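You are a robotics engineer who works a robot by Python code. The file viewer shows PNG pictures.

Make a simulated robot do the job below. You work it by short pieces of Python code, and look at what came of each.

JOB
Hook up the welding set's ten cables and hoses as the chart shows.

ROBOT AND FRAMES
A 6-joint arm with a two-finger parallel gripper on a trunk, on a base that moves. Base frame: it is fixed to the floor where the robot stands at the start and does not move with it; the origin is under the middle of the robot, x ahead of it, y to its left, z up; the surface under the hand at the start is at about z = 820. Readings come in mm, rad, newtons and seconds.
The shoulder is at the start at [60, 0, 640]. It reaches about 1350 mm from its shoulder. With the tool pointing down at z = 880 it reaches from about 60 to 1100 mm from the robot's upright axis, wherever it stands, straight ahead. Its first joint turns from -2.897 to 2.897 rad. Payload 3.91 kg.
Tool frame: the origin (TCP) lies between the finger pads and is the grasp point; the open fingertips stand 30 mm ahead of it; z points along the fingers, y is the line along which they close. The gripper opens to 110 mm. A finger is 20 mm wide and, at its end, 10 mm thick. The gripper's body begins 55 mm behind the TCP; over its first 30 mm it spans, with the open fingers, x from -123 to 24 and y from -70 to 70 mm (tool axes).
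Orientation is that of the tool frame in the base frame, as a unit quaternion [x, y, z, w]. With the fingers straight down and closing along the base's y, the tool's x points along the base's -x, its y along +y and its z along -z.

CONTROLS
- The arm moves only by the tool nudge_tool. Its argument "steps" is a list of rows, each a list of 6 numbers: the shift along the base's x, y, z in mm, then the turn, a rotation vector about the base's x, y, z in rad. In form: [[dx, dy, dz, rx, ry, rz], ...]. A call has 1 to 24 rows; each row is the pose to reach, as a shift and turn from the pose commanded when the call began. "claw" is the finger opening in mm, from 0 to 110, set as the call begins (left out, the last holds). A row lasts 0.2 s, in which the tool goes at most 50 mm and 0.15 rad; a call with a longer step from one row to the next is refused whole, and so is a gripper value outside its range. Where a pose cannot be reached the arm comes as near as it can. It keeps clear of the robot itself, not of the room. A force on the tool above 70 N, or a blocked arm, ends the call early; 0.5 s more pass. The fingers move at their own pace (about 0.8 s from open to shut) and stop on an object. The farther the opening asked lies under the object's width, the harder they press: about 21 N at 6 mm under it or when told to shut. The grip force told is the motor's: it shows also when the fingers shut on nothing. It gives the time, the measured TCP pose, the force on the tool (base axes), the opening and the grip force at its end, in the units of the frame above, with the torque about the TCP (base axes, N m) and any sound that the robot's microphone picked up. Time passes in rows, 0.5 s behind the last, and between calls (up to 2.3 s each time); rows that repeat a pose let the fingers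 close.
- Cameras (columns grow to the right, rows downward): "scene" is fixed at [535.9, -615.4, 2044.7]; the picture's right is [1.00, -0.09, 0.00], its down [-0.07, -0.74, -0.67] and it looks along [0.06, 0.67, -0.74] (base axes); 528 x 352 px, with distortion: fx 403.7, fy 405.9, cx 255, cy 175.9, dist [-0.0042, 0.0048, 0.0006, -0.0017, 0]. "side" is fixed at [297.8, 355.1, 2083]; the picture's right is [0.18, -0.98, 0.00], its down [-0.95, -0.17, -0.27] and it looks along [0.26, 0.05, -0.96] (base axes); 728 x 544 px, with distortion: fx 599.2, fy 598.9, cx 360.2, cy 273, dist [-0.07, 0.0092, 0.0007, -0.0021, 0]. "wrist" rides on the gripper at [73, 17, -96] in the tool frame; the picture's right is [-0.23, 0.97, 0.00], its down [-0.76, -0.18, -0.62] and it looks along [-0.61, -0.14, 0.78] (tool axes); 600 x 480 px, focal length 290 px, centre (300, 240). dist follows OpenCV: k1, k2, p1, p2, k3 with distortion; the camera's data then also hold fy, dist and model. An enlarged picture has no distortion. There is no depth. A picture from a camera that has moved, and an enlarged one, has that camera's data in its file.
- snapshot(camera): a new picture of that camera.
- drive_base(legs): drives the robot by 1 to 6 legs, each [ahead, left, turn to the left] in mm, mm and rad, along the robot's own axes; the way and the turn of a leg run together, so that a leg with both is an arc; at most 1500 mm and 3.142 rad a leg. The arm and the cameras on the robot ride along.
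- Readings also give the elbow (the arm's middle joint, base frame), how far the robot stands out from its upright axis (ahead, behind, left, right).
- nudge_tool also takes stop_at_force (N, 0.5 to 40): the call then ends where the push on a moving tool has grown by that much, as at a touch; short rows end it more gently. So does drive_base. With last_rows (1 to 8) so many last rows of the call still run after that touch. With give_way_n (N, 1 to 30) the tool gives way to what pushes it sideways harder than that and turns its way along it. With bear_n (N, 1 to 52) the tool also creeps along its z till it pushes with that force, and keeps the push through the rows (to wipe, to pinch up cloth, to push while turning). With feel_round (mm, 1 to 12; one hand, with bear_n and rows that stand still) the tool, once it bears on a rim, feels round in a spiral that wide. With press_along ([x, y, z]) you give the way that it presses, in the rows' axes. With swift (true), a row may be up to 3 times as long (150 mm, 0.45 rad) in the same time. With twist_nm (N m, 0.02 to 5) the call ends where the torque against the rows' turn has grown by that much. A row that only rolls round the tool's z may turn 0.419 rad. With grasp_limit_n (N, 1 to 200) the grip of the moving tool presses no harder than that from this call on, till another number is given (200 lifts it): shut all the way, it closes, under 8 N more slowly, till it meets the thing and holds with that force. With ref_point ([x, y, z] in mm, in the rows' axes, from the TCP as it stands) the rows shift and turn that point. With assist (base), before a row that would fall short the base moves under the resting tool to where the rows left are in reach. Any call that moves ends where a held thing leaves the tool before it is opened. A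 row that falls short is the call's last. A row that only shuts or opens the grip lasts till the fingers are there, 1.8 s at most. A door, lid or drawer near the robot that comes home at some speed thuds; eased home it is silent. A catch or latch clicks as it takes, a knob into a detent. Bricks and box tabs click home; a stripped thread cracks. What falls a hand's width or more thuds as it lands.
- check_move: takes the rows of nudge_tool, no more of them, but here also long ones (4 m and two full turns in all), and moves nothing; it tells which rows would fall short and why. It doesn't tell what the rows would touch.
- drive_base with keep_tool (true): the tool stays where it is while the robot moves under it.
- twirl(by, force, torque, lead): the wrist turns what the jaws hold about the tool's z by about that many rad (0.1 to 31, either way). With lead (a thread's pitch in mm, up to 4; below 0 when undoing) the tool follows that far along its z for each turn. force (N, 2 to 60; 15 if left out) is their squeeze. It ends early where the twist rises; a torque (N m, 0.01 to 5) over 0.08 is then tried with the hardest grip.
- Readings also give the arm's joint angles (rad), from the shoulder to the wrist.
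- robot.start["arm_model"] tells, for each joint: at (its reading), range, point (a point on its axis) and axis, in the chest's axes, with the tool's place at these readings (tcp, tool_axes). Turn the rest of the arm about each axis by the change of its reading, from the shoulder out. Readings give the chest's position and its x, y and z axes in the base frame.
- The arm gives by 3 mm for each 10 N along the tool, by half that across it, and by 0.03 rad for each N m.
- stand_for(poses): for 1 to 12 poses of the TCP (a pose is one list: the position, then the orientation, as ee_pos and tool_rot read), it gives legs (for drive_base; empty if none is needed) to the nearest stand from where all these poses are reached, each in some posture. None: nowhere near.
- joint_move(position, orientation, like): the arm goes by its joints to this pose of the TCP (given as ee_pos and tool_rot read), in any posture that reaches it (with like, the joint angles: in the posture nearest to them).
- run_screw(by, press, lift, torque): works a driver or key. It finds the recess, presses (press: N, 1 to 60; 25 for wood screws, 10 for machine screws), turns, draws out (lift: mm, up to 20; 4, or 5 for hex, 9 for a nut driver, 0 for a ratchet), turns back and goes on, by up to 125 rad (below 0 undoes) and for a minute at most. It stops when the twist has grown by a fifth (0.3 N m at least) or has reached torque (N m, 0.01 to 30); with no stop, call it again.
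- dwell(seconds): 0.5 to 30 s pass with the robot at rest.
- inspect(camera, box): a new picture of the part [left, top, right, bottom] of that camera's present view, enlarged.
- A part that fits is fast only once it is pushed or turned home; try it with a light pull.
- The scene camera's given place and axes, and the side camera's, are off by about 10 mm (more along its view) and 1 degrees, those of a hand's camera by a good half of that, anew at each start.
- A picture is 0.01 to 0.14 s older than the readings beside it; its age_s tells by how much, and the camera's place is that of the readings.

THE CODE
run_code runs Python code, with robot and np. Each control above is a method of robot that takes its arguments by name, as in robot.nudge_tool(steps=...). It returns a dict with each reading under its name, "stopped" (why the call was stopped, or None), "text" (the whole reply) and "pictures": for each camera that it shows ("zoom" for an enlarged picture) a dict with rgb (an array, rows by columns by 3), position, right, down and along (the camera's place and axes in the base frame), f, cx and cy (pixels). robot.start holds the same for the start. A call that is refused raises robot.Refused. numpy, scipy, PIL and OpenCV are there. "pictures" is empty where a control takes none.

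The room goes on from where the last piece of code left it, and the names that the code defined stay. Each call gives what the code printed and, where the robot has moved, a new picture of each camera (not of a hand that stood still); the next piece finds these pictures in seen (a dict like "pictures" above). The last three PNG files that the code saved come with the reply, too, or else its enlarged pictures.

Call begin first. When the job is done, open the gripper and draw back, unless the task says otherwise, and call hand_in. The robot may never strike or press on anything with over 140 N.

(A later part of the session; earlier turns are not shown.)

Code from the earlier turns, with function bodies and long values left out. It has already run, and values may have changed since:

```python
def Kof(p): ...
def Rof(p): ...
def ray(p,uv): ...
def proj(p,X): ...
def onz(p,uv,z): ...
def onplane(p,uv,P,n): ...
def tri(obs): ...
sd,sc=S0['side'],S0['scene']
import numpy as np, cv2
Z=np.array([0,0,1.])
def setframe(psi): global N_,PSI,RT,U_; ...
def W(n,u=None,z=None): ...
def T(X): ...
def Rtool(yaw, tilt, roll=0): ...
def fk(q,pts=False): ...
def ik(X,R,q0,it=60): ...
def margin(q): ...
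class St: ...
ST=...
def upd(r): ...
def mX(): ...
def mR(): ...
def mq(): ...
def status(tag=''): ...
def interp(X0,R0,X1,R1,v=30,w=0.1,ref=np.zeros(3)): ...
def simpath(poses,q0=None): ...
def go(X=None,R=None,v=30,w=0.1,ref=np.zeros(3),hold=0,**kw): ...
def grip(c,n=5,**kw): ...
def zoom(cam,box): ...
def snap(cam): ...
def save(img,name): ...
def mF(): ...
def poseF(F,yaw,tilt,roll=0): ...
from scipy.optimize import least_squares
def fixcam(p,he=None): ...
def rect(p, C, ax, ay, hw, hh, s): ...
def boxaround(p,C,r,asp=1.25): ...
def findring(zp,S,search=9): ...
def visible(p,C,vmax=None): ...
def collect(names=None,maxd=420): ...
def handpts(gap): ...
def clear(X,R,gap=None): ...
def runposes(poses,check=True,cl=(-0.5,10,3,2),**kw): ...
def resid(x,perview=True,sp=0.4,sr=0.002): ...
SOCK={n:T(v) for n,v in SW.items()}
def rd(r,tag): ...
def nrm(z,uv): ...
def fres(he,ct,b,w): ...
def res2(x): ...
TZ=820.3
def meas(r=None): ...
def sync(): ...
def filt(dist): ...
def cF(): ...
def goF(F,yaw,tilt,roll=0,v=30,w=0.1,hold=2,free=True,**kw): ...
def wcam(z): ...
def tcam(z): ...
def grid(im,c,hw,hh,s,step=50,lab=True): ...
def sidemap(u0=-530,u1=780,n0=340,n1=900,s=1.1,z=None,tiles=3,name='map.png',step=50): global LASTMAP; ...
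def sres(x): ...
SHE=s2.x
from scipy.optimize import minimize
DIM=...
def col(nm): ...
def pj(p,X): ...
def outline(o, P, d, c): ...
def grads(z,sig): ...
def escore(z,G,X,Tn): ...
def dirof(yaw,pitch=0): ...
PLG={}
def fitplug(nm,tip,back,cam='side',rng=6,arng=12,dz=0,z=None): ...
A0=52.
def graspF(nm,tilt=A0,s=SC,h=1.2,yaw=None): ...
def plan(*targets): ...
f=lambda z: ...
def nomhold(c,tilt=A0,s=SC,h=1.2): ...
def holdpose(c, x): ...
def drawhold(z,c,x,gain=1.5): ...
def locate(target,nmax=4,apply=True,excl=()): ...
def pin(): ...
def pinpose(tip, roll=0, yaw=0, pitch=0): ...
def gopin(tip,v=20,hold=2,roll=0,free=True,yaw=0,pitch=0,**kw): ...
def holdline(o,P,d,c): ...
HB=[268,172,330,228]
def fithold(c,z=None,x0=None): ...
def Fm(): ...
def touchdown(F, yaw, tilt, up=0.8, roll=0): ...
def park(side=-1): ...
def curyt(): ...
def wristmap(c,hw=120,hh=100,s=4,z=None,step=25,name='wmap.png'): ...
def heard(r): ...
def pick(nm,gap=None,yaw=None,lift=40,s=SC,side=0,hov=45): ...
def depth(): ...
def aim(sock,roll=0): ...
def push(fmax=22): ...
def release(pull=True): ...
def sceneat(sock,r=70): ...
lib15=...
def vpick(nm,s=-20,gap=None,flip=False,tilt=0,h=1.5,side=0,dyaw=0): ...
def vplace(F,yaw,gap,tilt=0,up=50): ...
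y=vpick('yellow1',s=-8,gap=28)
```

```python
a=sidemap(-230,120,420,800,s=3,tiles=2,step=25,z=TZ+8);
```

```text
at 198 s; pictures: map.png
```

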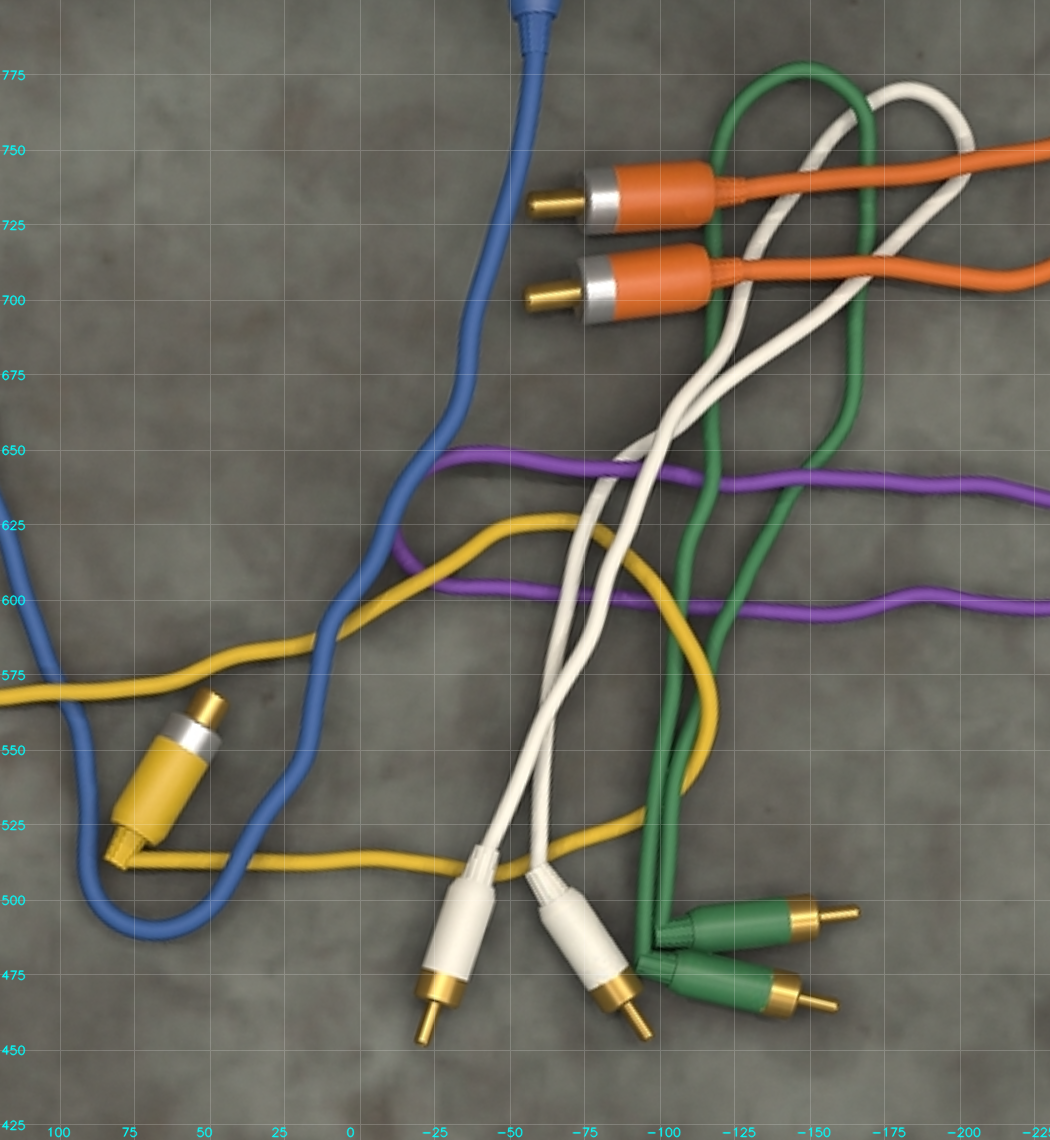

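```python
a=fitplug('orange1',(732,-56),(736,-115),dz=1);b=fitplug('orange2',(701,-55),(708,-115),dz=1)
g1,g2=PLG['orange1'],PLG['orange2']
p1=g1['P']-29*T(dirof(g1['yaw']));p2=g2['P']-29*T(dirof(g2['yaw']));print(p1,p2,np.linalg.norm(p1-p2))
F=graspF('orange2');y=g2['yaw']
plan(([690,-140,1000],y,30),(F+[0,0,50],y,A0),(F,y,A0),([690,-160,950],y,A0),([620,-300,1250],60,60),([600,-320,1500],20,90),([560,-300,1680],0,105),([620,60,1680],0,105),([500,100,1400],0,80),([550,250,1100],0,52))
save(np.hstack([a,b]),'plugs.png')
```

```text
orange1 [731.7 -72.9 832.3] 93.9 0.74
orange2 [701.8 -71.5 832.3] 97.7 0.79
[ 733.717 -101.826  832.3  ] [ 705.708 -100.23   832.3  ] 28.054212387160756
[ 690 -140 1000] [98. 30.] margin 0.30 dq 0.09 [-0.08  0.16  1.52  0.47  1.7  -2.04] minJ6 1.36 [175. 241. 100.  53.]
[705. -94. 879.] [98. 52.] margin 0.31 dq 0.06 [-0.06  0.27  1.71  0.77  1.67 -2.19] minJ6 1.67 [51. 72. 84. 28.]
[705. -94. 829.] [98. 52.] margin 0.37 dq 0.03 [-0.06  0.3   1.77  0.77  1.61 -2.25] minJ6 1.61 [ 1. 22. 84. 28.]
[ 690 -160  950] [98. 52.] margin 0.19 dq 0.04 [ 0.03  0.26  1.6   0.75  1.82 -2.17] minJ6 1.65 [25. 46. 87. 31.]
[ 620 -300 1250] [60 60] margin 0.13 dq 0.06 [ 0.35  0.12  1.27  1.08  1.88 -1.53] minJ6 1.83 [147. 166. 106.  61.]
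[ 600 -320 1500] [20 90] margin 0.18 dq 0.08 [ 0.44 -0.05  1.2   1.42  1.24 -1.12] minJ6 1.24 [445. 435. 183. 183.]
[ 560 -300 1680] [  0 105] margin 0.83 dq 0.06 [ 0.36 -0.08  0.96  1.23  0.8  -0.85] minJ6 0.80 [694. 605. 222. 289.]
[ 620   60 1680] [  0 105] margin 0.95 dq 0.19 [-0.67 -0.15  1.02 -0.53  0.48  0.41] minJ6 0.44 [841. 731. 201. 280.]
[ 500  100 1400] [ 0 80] margin 0.91 dq 0.08 [-0.95 -0.49  1.66 -0.79  0.77  0.73] minJ6 0.50 [570. 541. 213. 292.]
[ 550  250 1100] [ 0 52] margin 0.65 dq 0.03 [-1.15 -0.3   1.91 -0.72  0.91  0.99] minJ6 0.80 [272. 293. 268. 260.]
at 198 s; pictures: plugs.png
```

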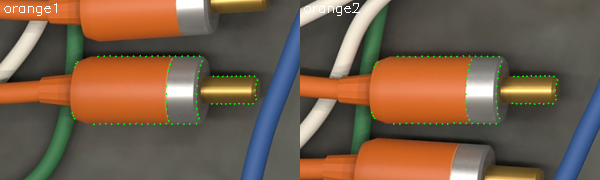

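```python
PLG['orange2']['P'][2]=TZ+11
y=96.
sidev=T(dirof(y+90))
F1=graspF('orange2',s=-6,h=0,yaw=y)+4.5*sidev;F2=graspF('orange2',h=0,yaw=y)+5.0*sidev
goF([690,-160,1000],y,30,v=45,w=.13,hold=0,claw=29)
goF(F1+[0,-15,70],y,A0,v=25,hold=0);goF(F1+[0,0,25],y,A0,v=12,hold=2);status()
a=zoom('wrist',[230,130,370,242])['rgb']
r=go(ST.X-Z*22,v=3,hold=1,stop_at_force=4);status();print(clear(ST.X,ST.R))
b=zoom('wrist',[230,130,370,242])['rgb'];save(np.hstack([a,b]),'two.png')
zoom('scene',[240,205,300,245]);
```

```text
t 205.1 T [699.5 -95.5 871.8] err [-0.3 -0.1  0.1] [ 0.04 -0.05 -0.11] F [-0.3 -0.4  0.3] M [ 0.02 -0.01  0.  ] gap 29.8 0.1 q [-0.09  0.24  1.79  0.79  1.59 -2.2 ] 
 t 207.3 T [699.6 -96.2 850.3] err [-0.1 -0.8  0.6] [ 0.04 -0.05 -0.11] F [-0.7 -0.3  0.2] M [-0.01  0.02  0.  ] gap 29.7 0.0 q [-0.09  0.26  1.82  0.79  1.57 -2.23] 
(np.float64(3.060631064494487), np.float64(23.835916234710226), np.float64(92.30001412300976), np.float64(42.10332623784052))
at 207 s; pictures: scene, wrist, side, two.png
```

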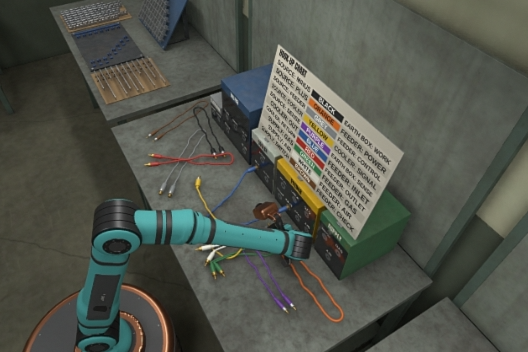

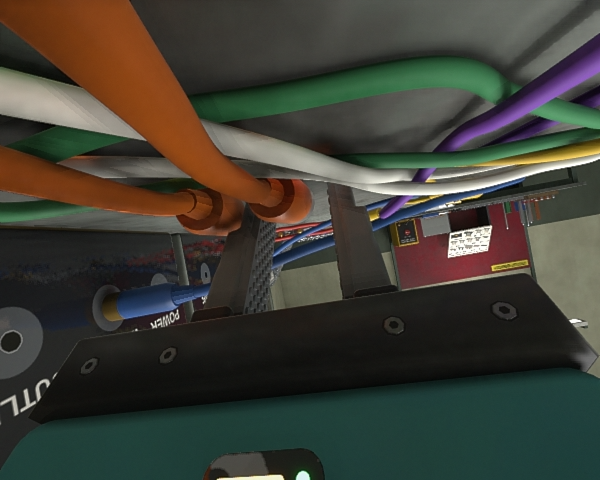

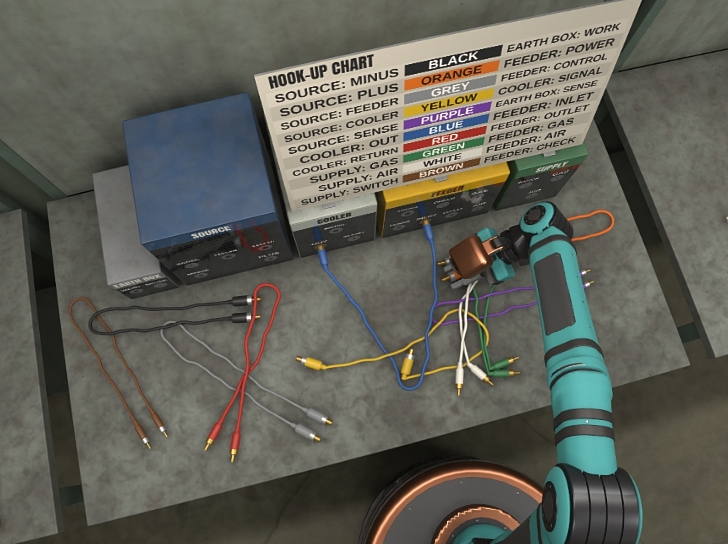

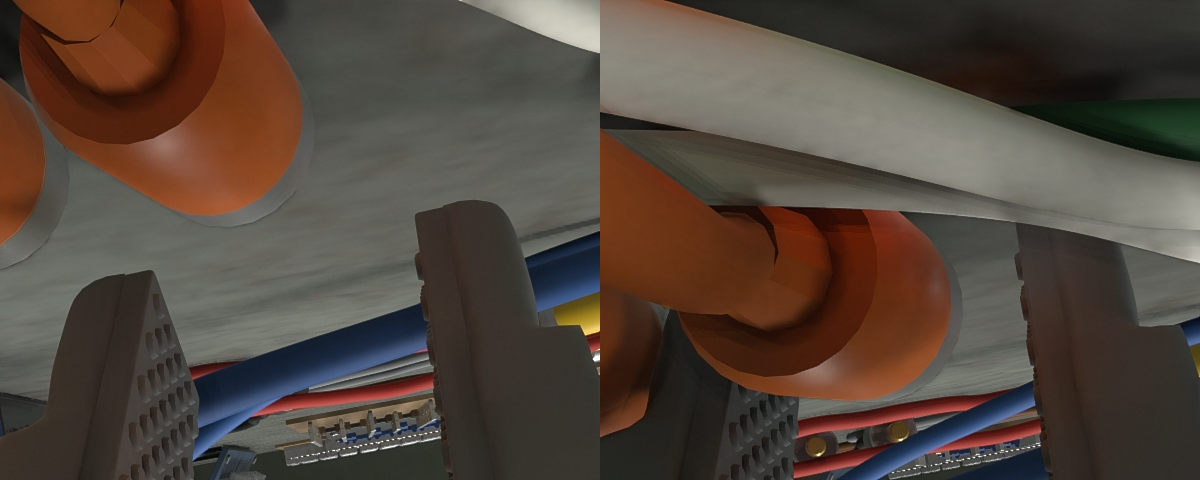

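```python
F2=graspF('orange2',tilt=48,h=0,yaw=y)+5.0*sidev
r=goF(F2+[0,0,3],y,48,v=3,hold=1,free=False,stop_at_force=4);status()
r=go(ST.X-Z*1.0,hold=1);status()
sv=ST.X.copy()
runposes(interp(ST.X,ST.R,ST.X-W(4*sidev),ST.R,v=1)+[(ST.X-W(4*sidev),ST.R)]*2,claw=0);status()
a=fithold('orange')
goF(cF()+[0,-12,45],y,48,v=10,hold=1);status()
b=fithold('orange',x0=ST.hold);save(np.hstack([a,b]),'hold.png')
```

```text
t 209.7 T [ 701.2 -117.1  850.1] err [-1.2 -0.8 -0.7] [-0.12  0.05 -0.06] F [0.8 0.3 0.3] M [ 0.03  0.04 -0.04] gap 29.8 0.0 q [-0.07  0.26  1.79  0.73  1.55 -2.22] 
 t 210.3 T [ 701.2 -117.2  850. ] err [-1.1 -0.9  0.2] [-0.12  0.05 -0.06] F [ 0.   0.5 -0.9] M [0.04 0.   0.  ] gap 29.8 0.0 q [-0.07  0.26  1.79  0.73  1.55 -2.22] 
 t 211.6 T [ 705.8 -116.2  850.8] err [-0.6 -0.3  1. ] [-0.27  0.26 -0.07] F [-1.2 -0.5  1.7] M [0.03 0.05 0.01] gap 20.4 21.0 q [-0.07  0.26  1.78  0.73  1.55 -2.22] 
hold orange [-1.97  3.07  0.14 -0.02  0.  ] score 0.54
 t 213.1 T [ 707.  -127.7  895.3] err [0.4 0.1 0.3] [-0.11  0.08 -0.01] F [-0.3  0.1 -1.4] M [ 0.   -0.02 -0.01] gap 20.4 20.9 q [-0.06  0.24  1.72  0.72  1.62 -2.17] 
hold orange [-1.99  3.    0.18  0.07  0.  ] score 0.62
at 213 s; pictures: scene, wrist, side, hold.png
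```

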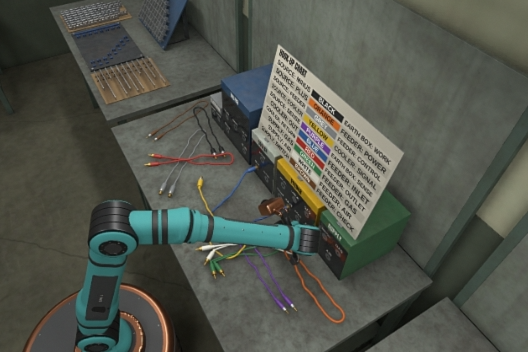

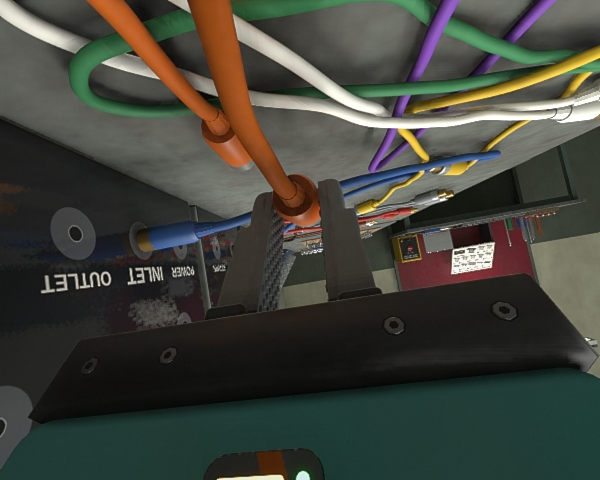

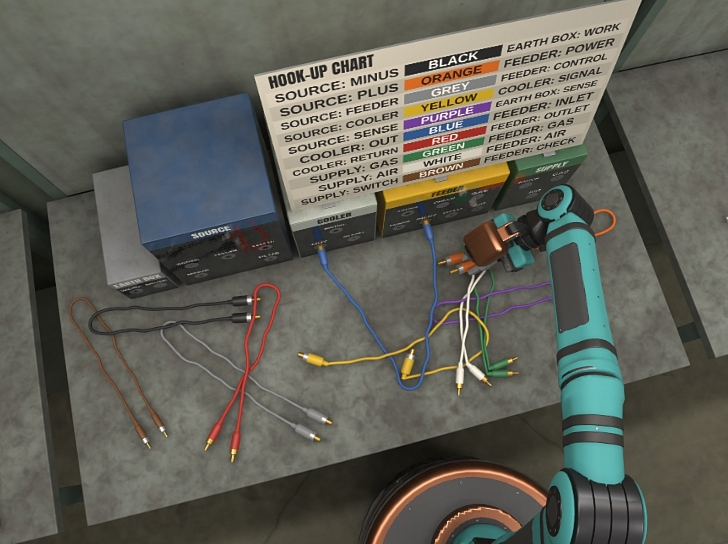

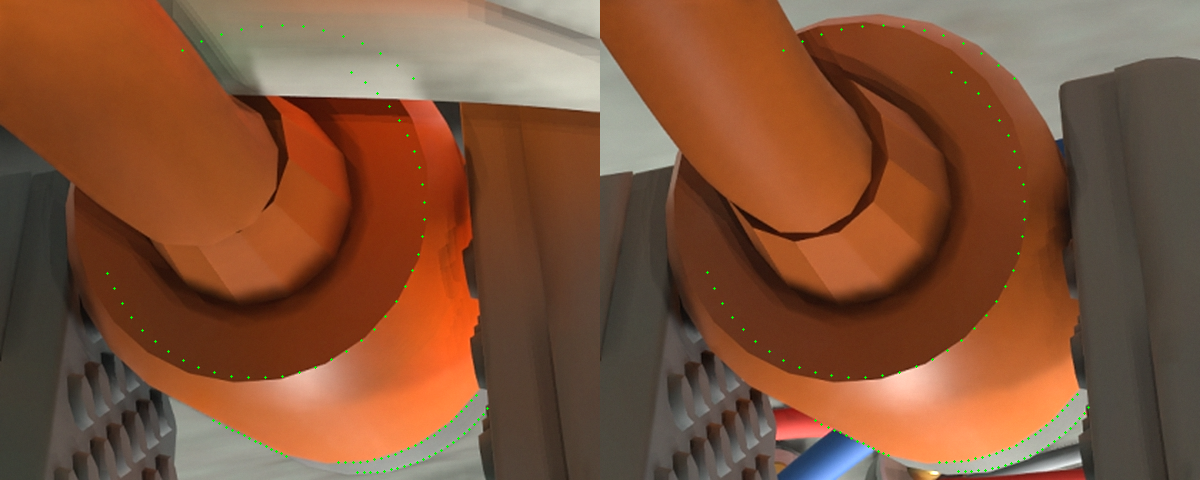

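```python
lib16=r'''
def holdline(o,P,d,c,rb=None):
    r,rp,L=DIM[c];yv=np.array([0,1.,0]);up=np.cross(d,yv);up/=np.linalg.norm(up);yv=np.cross(up,d)
    w=o-P;al=np.arctan2(w@yv,w@up);X=[];Tn=[];rb=RBS[c] if rb is None else rb
    for rr,s,th in((rb,-42,np.radians(np.arange(-80,170,6))),(r-.15,-1.0,np.radians(np.arange(-12,44,2.5))),(r-.15,-10.0,np.radians(np.arange(-12,44,2.5))),(r,-38,np.radians(np.arange(125,200,6)))):
        X.append(P+s*d+rr*(np.outer(np.cos(th),up)+np.outer(np.sin(th),yv)));Tn.append(np.outer(-np.sin(th),up)+np.outer(np.cos(th),yv))
    D=np.hypot(w@yv,w@up);th=al-np.arccos(min(.99,r/D));ss=np.arange(-30,-2,2.)
    X.append(P+ss[:,None]*d+r*(np.cos(th)*up+np.sin(th)*yv));Tn.append(np.tile(d,(len(ss),1)))
    return np.vstack(X),np.vstack(Tn)
RBS=globals().get('RBS',dict(blue=6.85,red=6.85,orange=9.6,black=9.6,white=6.3,green=6.3,grey=8.5,yellow=8.5,brown=5.2,purple=5.2))
def fithold(c,z=None,x0=None,fitrb=False):
    z=tcam(zoom('wrist',HB if DIM[c][0]<9 else [264,172,334,236]) if z is None else z);x0=np.zeros(5) if x0 is None else np.array(x0,float);k=z['f']/1740
    def f(x,G): return -escore(z,G,*holdline(z['position'],*holdpose(c,np.r_[x[:4],x0[4]]),c,RBS[c]+x[4]))+0.01*(x[2]/0.3)**2+0.01*(x[3]/0.4)**2+0.01*(x[4]/0.4)**2
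    G1=[2*g for g in grads(z,2.0*k)];G2=[2*g for g in grads(z,1.2*k)]
    cand=[(f(np.array([x0[0]+a,x0[1]+b,0,0,e]),G1),x0[0]+a,x0[1]+b,e) for a in np.arange(-2.4,2.5,.2) for b in np.arange(-7,7.1,.5) for e in ((-.6,-.3,0,.3,.6) if fitrb else (0,))]
    cand.sort();best=None
    for s,a,b,e in cand[:4]:
        x=np.array([a,b,0,0.,e])
        for G in(G1,G2):
            o=minimize(f,x,args=(G,),method='Nelder-Mead',options=dict(initial_simplex=x+np.r_[np.zeros((1,5)),np.diag([.15,.3,.1,.2,.1])],xatol=.01,fatol=1e-4));x=o.x
        if best is None or o.fun<best.fun:best=o
    x=np.r_[best.x[:4],x0[4]];ST.hold=x;ST.c=c
    print('hold',c,x.round(2),'rb %.2f score %.2f'%(RBS[c]+best.x[4],-best.fun))
    if fitrb:RBS[c]+=best.x[4]
    return drawhold(z,c,x)
'''
open('/workdir/lib16.py','w').write(lib16);exec(lib16)
a=fithold('orange',x0=ST.hold,fitrb=True);save(a,'hold.png')
goF([690,-190,1000],90,52,v=20,hold=0);status()
goF([660,-300,1250],60,60,v=20,hold=2);status()
save(zoom('scene',[170,90,400,350])['rgb'],'look.png')
```

```text
hold orange [-2.43  4.26 -0.18  0.39  0.  ] rb 9.59 score 0.76
 t 215.2 T [ 689.6 -215.  1018.2] err [-0.2 -0.6 -0.1] [-0.06  0.18  0.1 ] F [ 0.5 -0.1 -0.1] M [ 0.02  0.01 -0.02] gap 20.4 21.1 q [ 0.08  0.22  1.54  0.79  1.83 -2.05] 
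 t 219.3 T [ 645.3 -322.  1264.9] err [-0.6  0.2 -0. ] [ 0.07 -0.1   0.06] F [ 0.6 -0.2 -0.9] M [ 0.04 -0.01  0.02] gap 20.4 21.0 q [ 0.31  0.16  1.21  1.08  1.84 -1.5 ]
at 219 s; pictures: scene, wrist, side, hold.png, look.png
```

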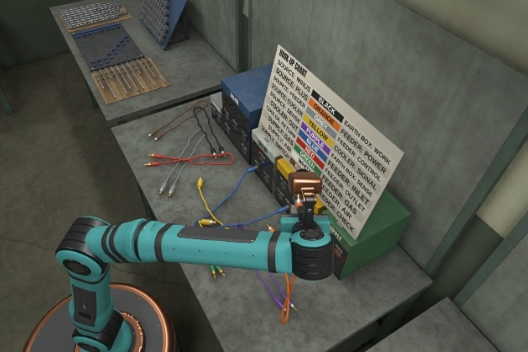

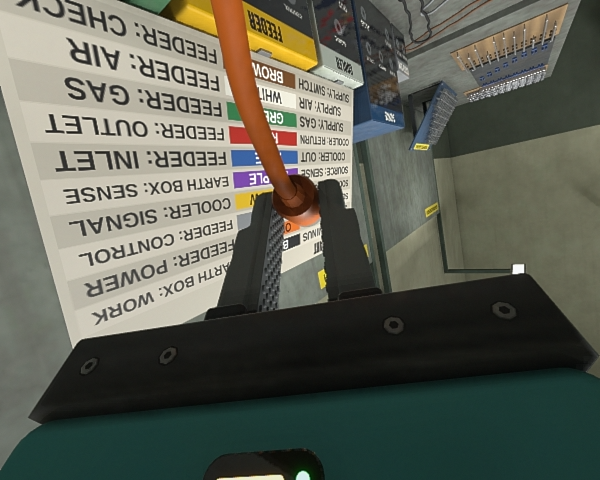

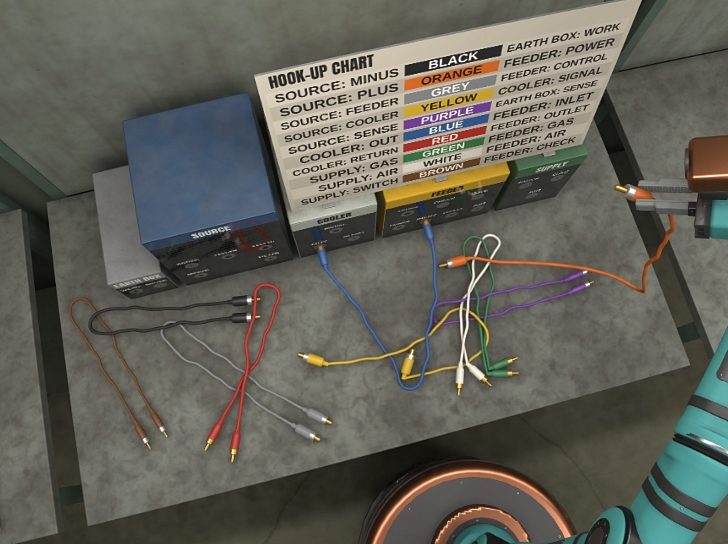

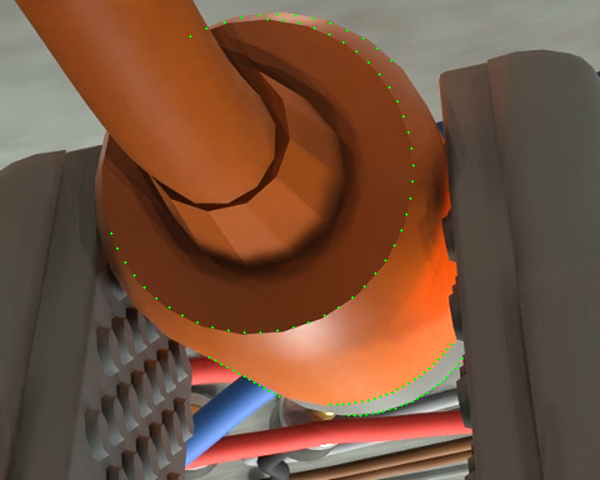

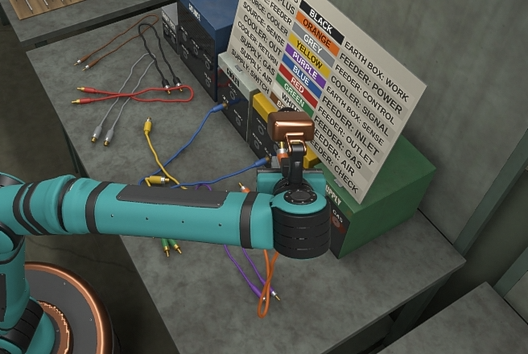

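```python
goF([660,-250,1500],20,85,v=20,hold=1);status()
a=zoom('scene',[170,90,400,350])['rgb']
goF([650,-190,1690],0,103,v=14,hold=2);status()
upd(robot.dwell(seconds=3))
b=zoom('scene',[170,90,400,350])['rgb']
save(np.hstack([a,b]),'two.png')
save(fithold('orange',x0=ST.hold),'hold.png')
```

```text
t 222.6 T [ 632.6 -260.1 1503.5] err [0.2 0.  0.3] [-0.08  0.05  0.07] F [ 0.1 -0.  -0.8] M [-0.01  0.    0.03] gap 20.4 21.1 q [ 0.25 -0.04  1.14  1.22  1.13 -1.  ] 
 t 227.1 T [ 621.5 -189.7 1681.6] err [ 0.3  0.1 -0.6] [ 0.07 -0.09 -0.18] F [ 0.1 -0.1 -2.3] M [ 0.03  0.01 -0.03] gap 20.4 21.2 q [-0.   -0.04  0.86  0.74  0.62 -0.53] 
hold orange [-2.43  4.09 -0.2   0.62  0.  ] rb 9.59 score 0.76
at 231 s; pictures: scene, wrist, side, two.png, hold.png
```

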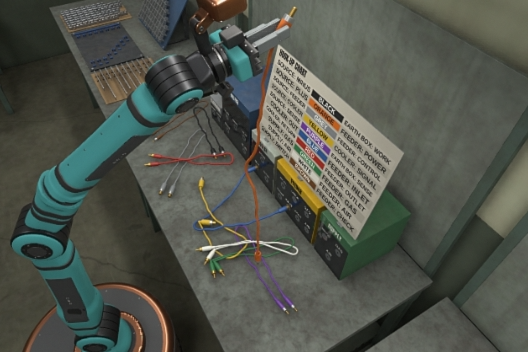

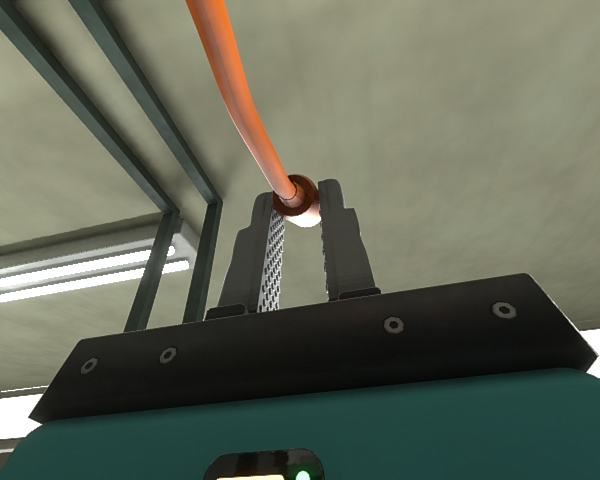

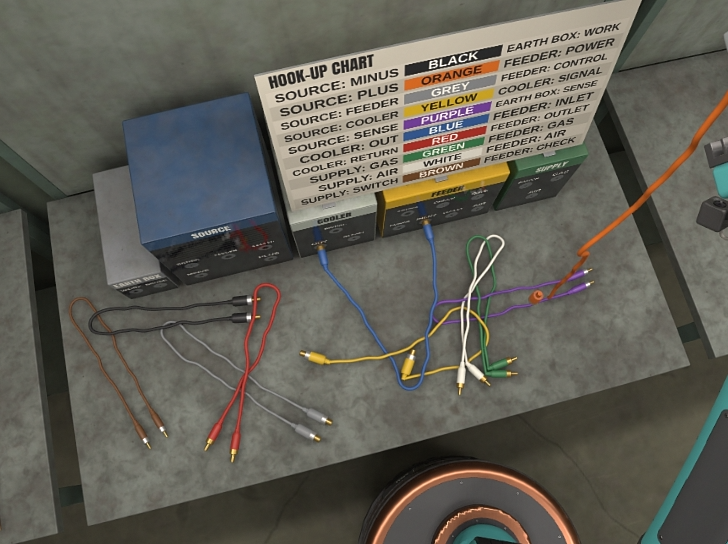

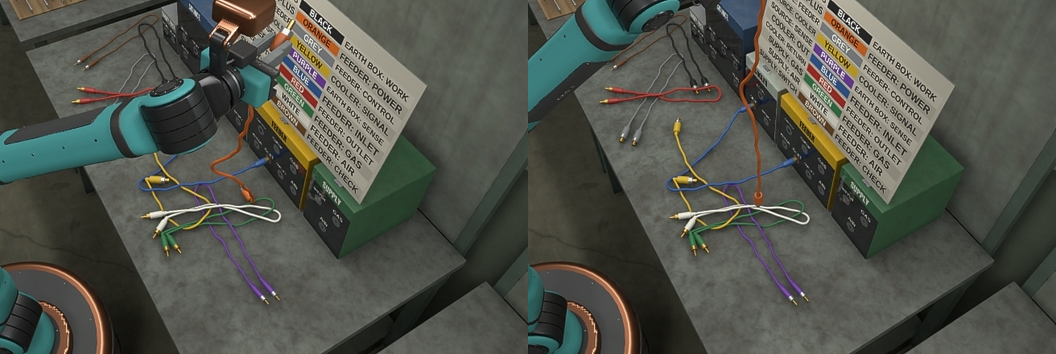

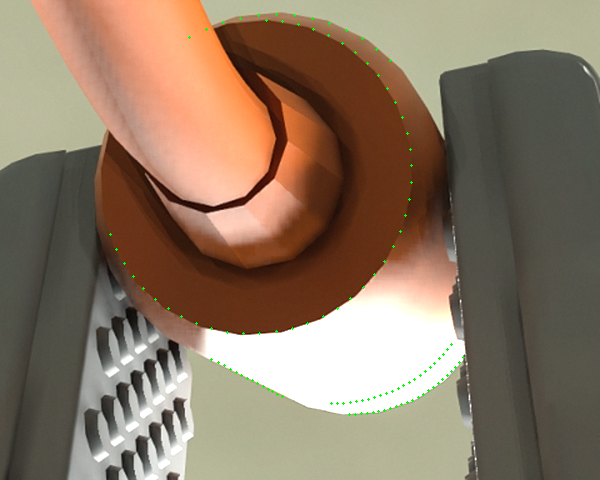

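```python
CHE=np.zeros(6)
CO=[]
for nm in ['sMINUS','sPLUS','sFEEDER','eWORK','cRETURN','fPOWER','fOUTLET','fAIR','fGAS','uGAS','uAIR','uSWITCH']:
    CO.append((nm,zoom('scene',boxaround(fixcam(sc,CHE),W(SOCK[nm]),100,1.5))))
ims=[np.ascontiguousarray(rect(fixcam(z0,CHE),W(SOCK[nm]),-U_,-Z,100,100,1.2)) for nm,z0 in CO]
for im,(nm,z) in zip(ims,CO): cv2.drawMarker(im,(120,120),(0,255,0));cv2.putText(im,nm,(3,12),0,.45,(0,255,255))
save(np.vstack([np.hstack(ims[:6]),np.hstack(ims[6:])]),'rings.png')
```

```text
at 234 s; pictures: rings.png
```

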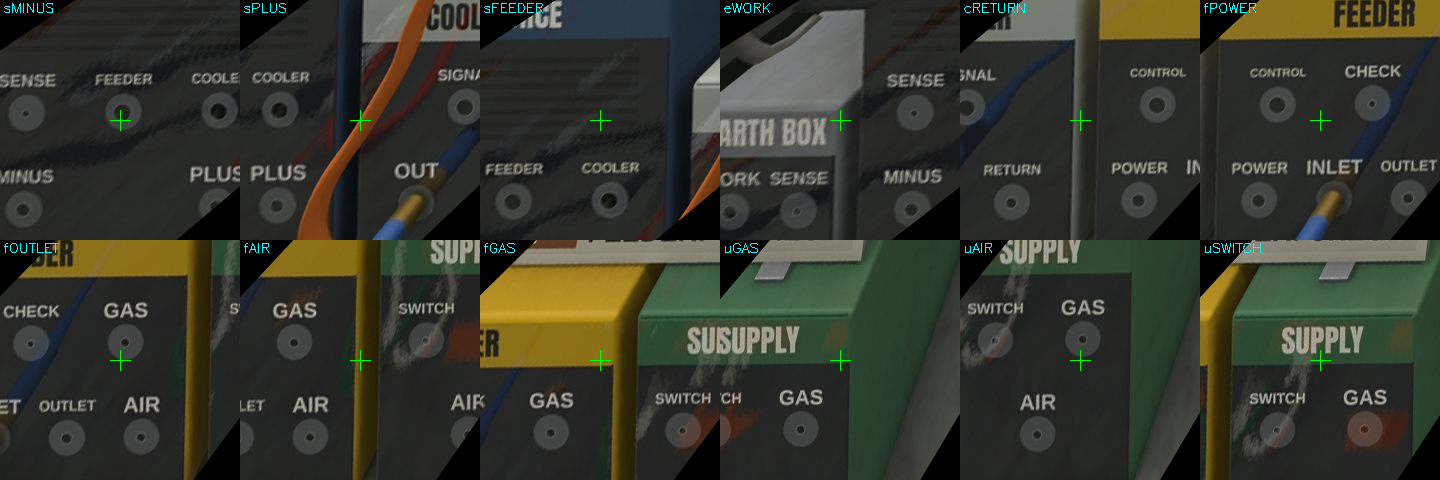

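```python
px=dict(sMINUS=(23,209),sPLUS=(36,205),sFEEDER=(32,201),eWORK=(11,212),cRETURN=(51,202),fPOWER=(58,199),fOUTLET=(66,198),fAIR=(70,197),fGAS=(70,192),uGAS=(80,189),uAIR=(77,194),uSWITCH=(77,189))
COB=[]
for nm,z0 in CO:
    zp=fixcam(z0,np.zeros(6));g=SOCK[nm]+[0,-(px[nm][0]+.5-120)/1.2,-(px[nm][1]+.5-120)/1.2]
    P,rad,ql,im=findring(zp,g,2)
    COB.append((z0,proj(zp,P if ql>.5 else W(g))[0],W(SOCK[nm])));print(nm,(T(P)-g).round(1),round(ql,2))
def cres(x):
    o=[]
    for z0,uv,C in COB:
        p=fixcam(z0,x);o+=list((proj(p,C)[0]-uv)/p['f']*1600/0.3)
    return np.r_[o,x[:3]/[8,8,14],x[3:]/0.02]
s3=least_squares(cres,np.zeros(6),x_scale=[1,1,1,.001,.001,.001],loss='soft_l1');CHE=s3.x;print(CHE,(s3.fun[:-6]*.3).std())
SD=fixcam(sd,SHE);SCN=fixcam(sc,CHE)
def tri2(a,b):
    X,e=tri([(SD,a),(SCN,b)]);return T(X).round(),e
print('check red tip',tri2((233,462),(144,164)),'purple',tri2((593,285),(290,315)))
print('orange',tri2((537,297),(258,255)),'bend',tri2((583,255),(249,175)))
```

```text
sMINUS [ 0.  -0.4  0.3] 0.47
sPLUS [ 0.  -1.1  0.1] 0.49
sFEEDER [ 0.  -0.8  0.2] 0.54
eWORK [0.  0.5 0.6] 0.48
cRETURN [ 0.  -0.4  0.3] 0.62
fPOWER [ 0.  -0.4 -0.5] 0.56
fOUTLET [ 0.  -0.3  0.5] 0.62
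fAIR [0.  0.1 0.6] 0.62
fGAS [ 0.  -0.8  0.4] 0.57
uGAS [ 0.  -0.4  0.5] 0.64
uAIR [ 0.  -0.   0.3] 0.67
uSWITCH [ 0.   0.  -0.6] 0.58
[  3.254 -11.82  -13.587   0.002  -0.017  -0.   ] 0.2110406330771549
check red tip (array([437., 456., 839.]), [0.2, 0.2]) purple (array([ 612., -382.,  818.]), [5.3, 5.3])
orange (array([ 596., -207.,  941.]), [2.9, 2.9]) bend (array([ 585., -168., 1286.]), [2.7, 2.7])
at 234 s; pictures: none, as the robot has not moved
```

```python
plan(([690,0,1700],0,103),([740,240,1700],0,103),([805,260,1660],0,103),([810,260,1610],0,100),([660,170,1450],0,85),([470,50,1220],0,62),([600,45,1080],0,52),([768,40,900],0,52))
goF([690,0,1700],0,103,v=12,hold=0)
goF([740,240,1700],0,103,v=12,hold=0)
goF([805,260,1650],0,103,v=8,hold=2);status()
upd(robot.dwell(seconds=3))
```

```text
[ 690    0 1700] [  0 103] margin 0.76 dq 0.13 [-0.48  0.    0.8  -0.11  0.55  0.08] minJ6 0.54 [853. 745. 132. 211.]
[ 740  240 1700] [  0 103] margin 0.34 dq 0.12 [-0.95  0.3   0.37 -0.76  0.79  0.46] minJ6 0.56 [862. 755.  82. 161.]
[ 805  260 1660] [  0 103] margin 0.36 dq 0.03 [-0.92  0.36  0.4  -0.79  0.72  0.53] minJ6 0.72 [822. 715.  17.  96.]
[ 810  260 1610] [  0 100] margin 0.54 dq 0.17 [-0.92  0.24  0.69 -0.89  0.65  0.69] minJ6 0.65 [774. 671.  12.  93.]
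[ 660  170 1450] [ 0 85] margin 0.78 dq 0.12 [-0.91 -0.2   1.4  -0.86  0.66  0.79] minJ6 0.63 [620. 548.  29. 111.]
[ 470   50 1220] [ 0 62] margin 0.63 dq 0.05 [-0.77 -0.6   1.93 -0.43  0.8   0.47] minJ6 0.67 [391. 418. 178. 241.]
[ 600   45 1080] [ 0 52] margin 0.56 dq 0.04 [-0.61 -0.39  2.01 -0.25  0.64  0.32] minJ6 0.64 [252. 273. 218. 210.]
[768  40 900] [ 0 52] margin 0.50 dq 0.05 [-0.54 -0.05  2.06 -0.4   0.25  0.46] minJ6 0.25 [72. 93. 50. 42.]
 t 248.4 T [ 775.4  260.9 1644.1] err [-0.2  0.5  0.4] [0.02 0.02 0.06] F [-0.2 -0.  -1. ] M [-0.    0.02  0.  ] gap 20.4 21.8 q [-0.92  0.3   0.51 -0.84  0.68  0.59]
at 252 s; pictures: scene, wrist, side
```

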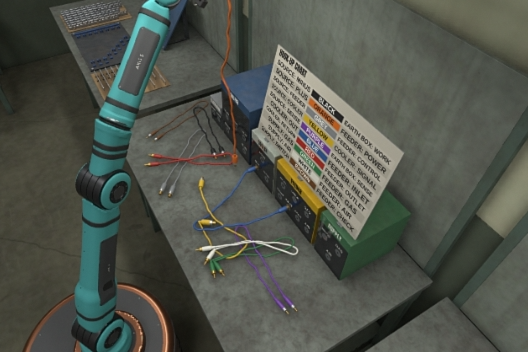

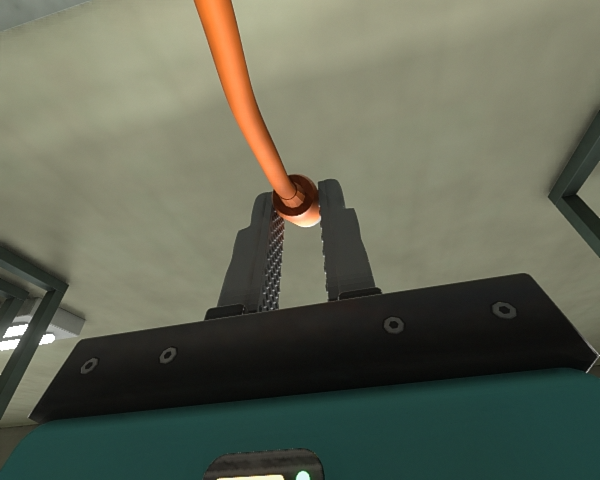

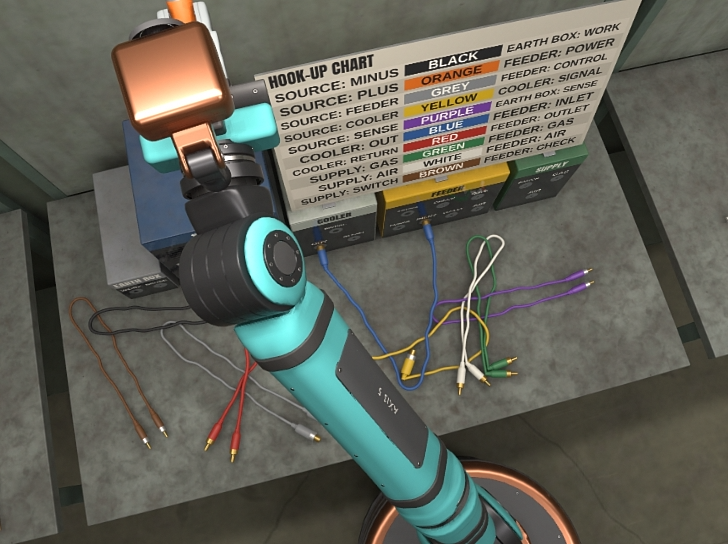

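```python
def sz(c,r=150):
    uv=proj(SCN,W(c))[0];h=r*sc['f']/np.linalg.norm(W(c)-sc['position'])
    return zoom('scene',[uv[0]-1.5*h,uv[1]-h,uv[0]+1.5*h,uv[1]+h])['rgb']
print(T(onz(SCN,(234,158),900)))
ims=[sz([730,230,860],120)]
goF([808,260,1605],0,103,v=6,hold=2);ims.append(sz([730,230,860],120))
goF([750,228,1570],0,100,v=8,hold=1);ims.append(sz([730,230,860],120))
goF([700,200,1510],0,92,v=8,hold=2);ims.append(sz([730,230,860],120))
save(np.vstack([np.hstack(ims[:2]),np.hstack(ims[2:])]),'two.png')
```

```text
[754.009 248.597 900.   ]
at 262 s; pictures: scene, wrist, side, two.png
```

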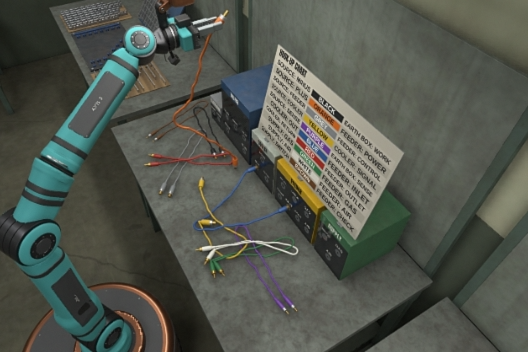

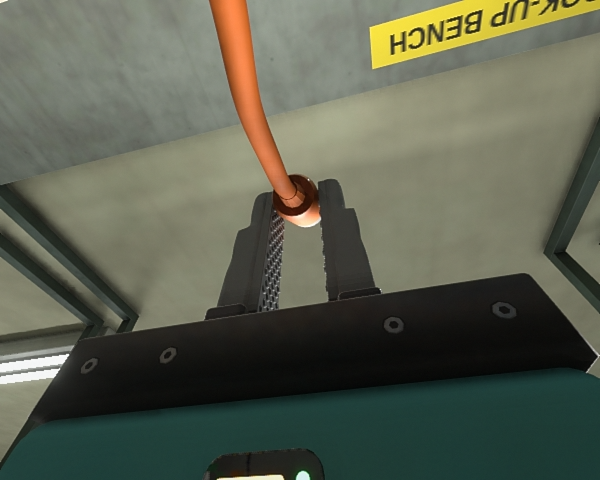

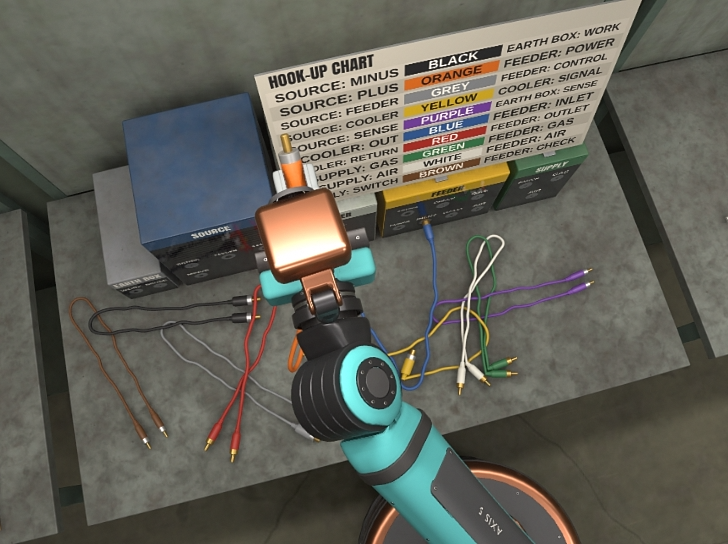

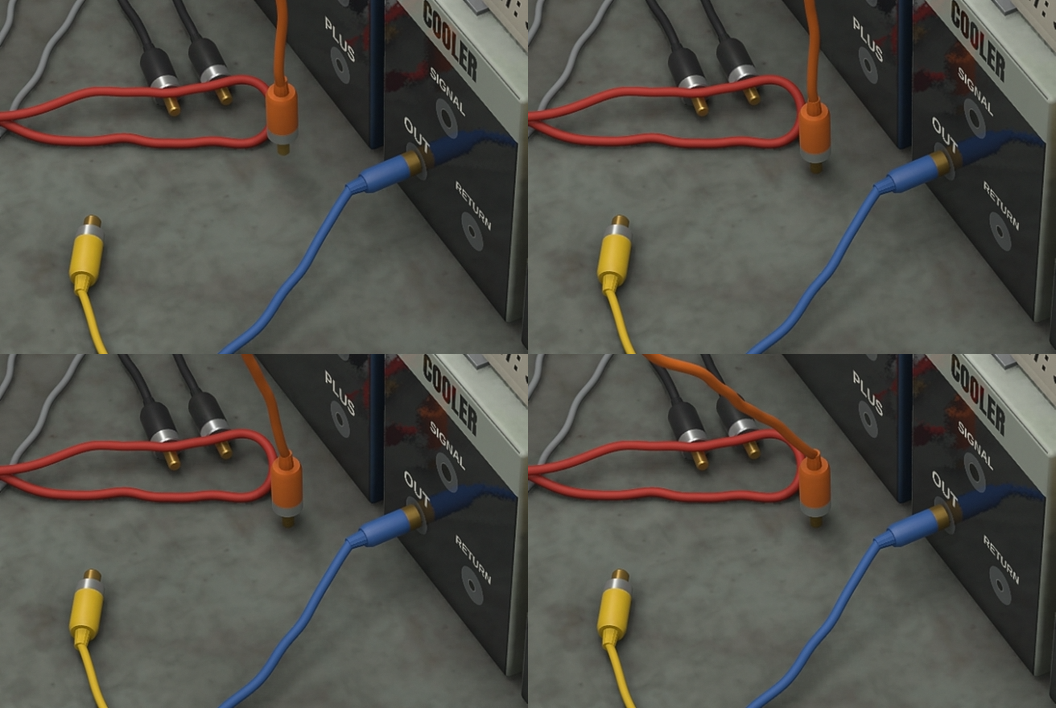

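```python
ims=[]
goF([610,160,1470],0,88,v=8,hold=1);ims.append(sz([640,200,900],220))
goF([530,110,1400],0,80,v=8,hold=2);ims.append(sz([640,200,900],220))
save(np.hstack(ims),'two.png')
```

```text
at 270 s; pictures: scene, wrist, side, two.png
```

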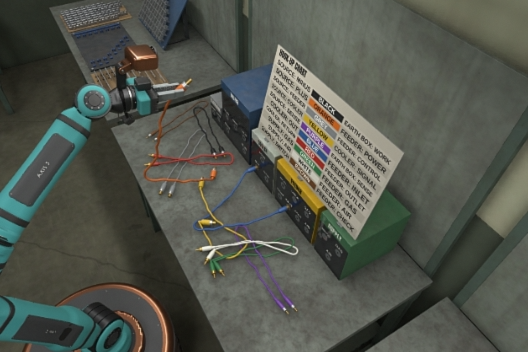

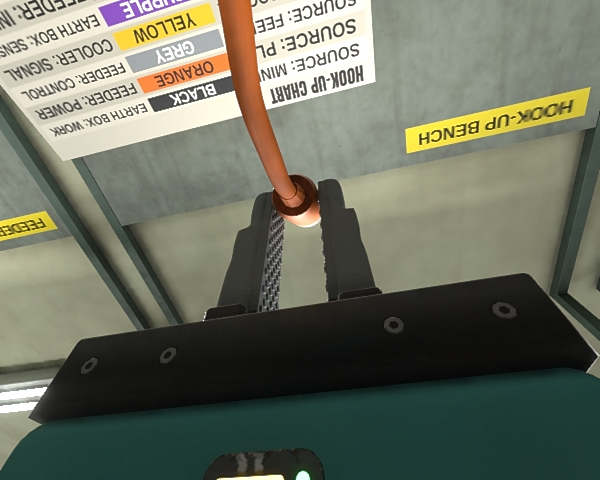

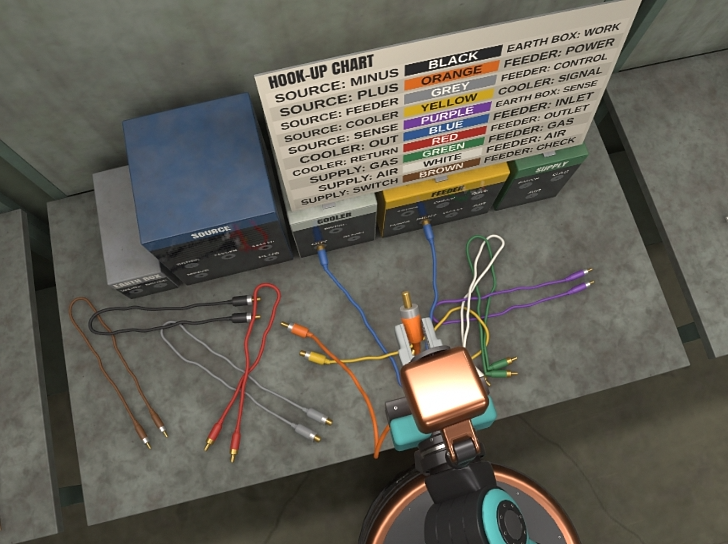

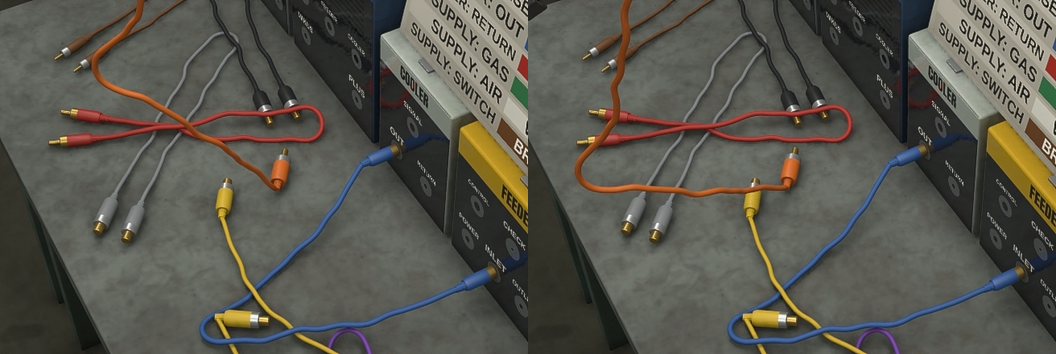

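```python
ims=[]
goF([600,50,1220],0,62,v=12,hold=1);ims.append(sz([600,100,900],250))
goF([730,40,1000],0,52,v=12,hold=1);ims.append(sz([600,100,900],250))
goF([765,45,880],0,52,v=10,hold=2);status()
save(np.hstack(ims),'two.png');save(fithold('orange',x0=ST.hold),'hold.png')
```

```text
t 282.7 T [741.5  45.1 897.6] err [ 0.   0.  -0.4] [-0.18  0.08 -0.06] F [-0.6  0.8  0. ] M [-0.03 -0.01 -0.01] gap 20.4 20.8 q [-0.56 -0.05  2.09 -0.52  0.22  0.58] 
hold orange [-2.52  4.52 -0.2   0.3   0.  ] rb 9.60 score 0.83
at 283 s; pictures: scene, wrist, side, two.png, hold.png
```

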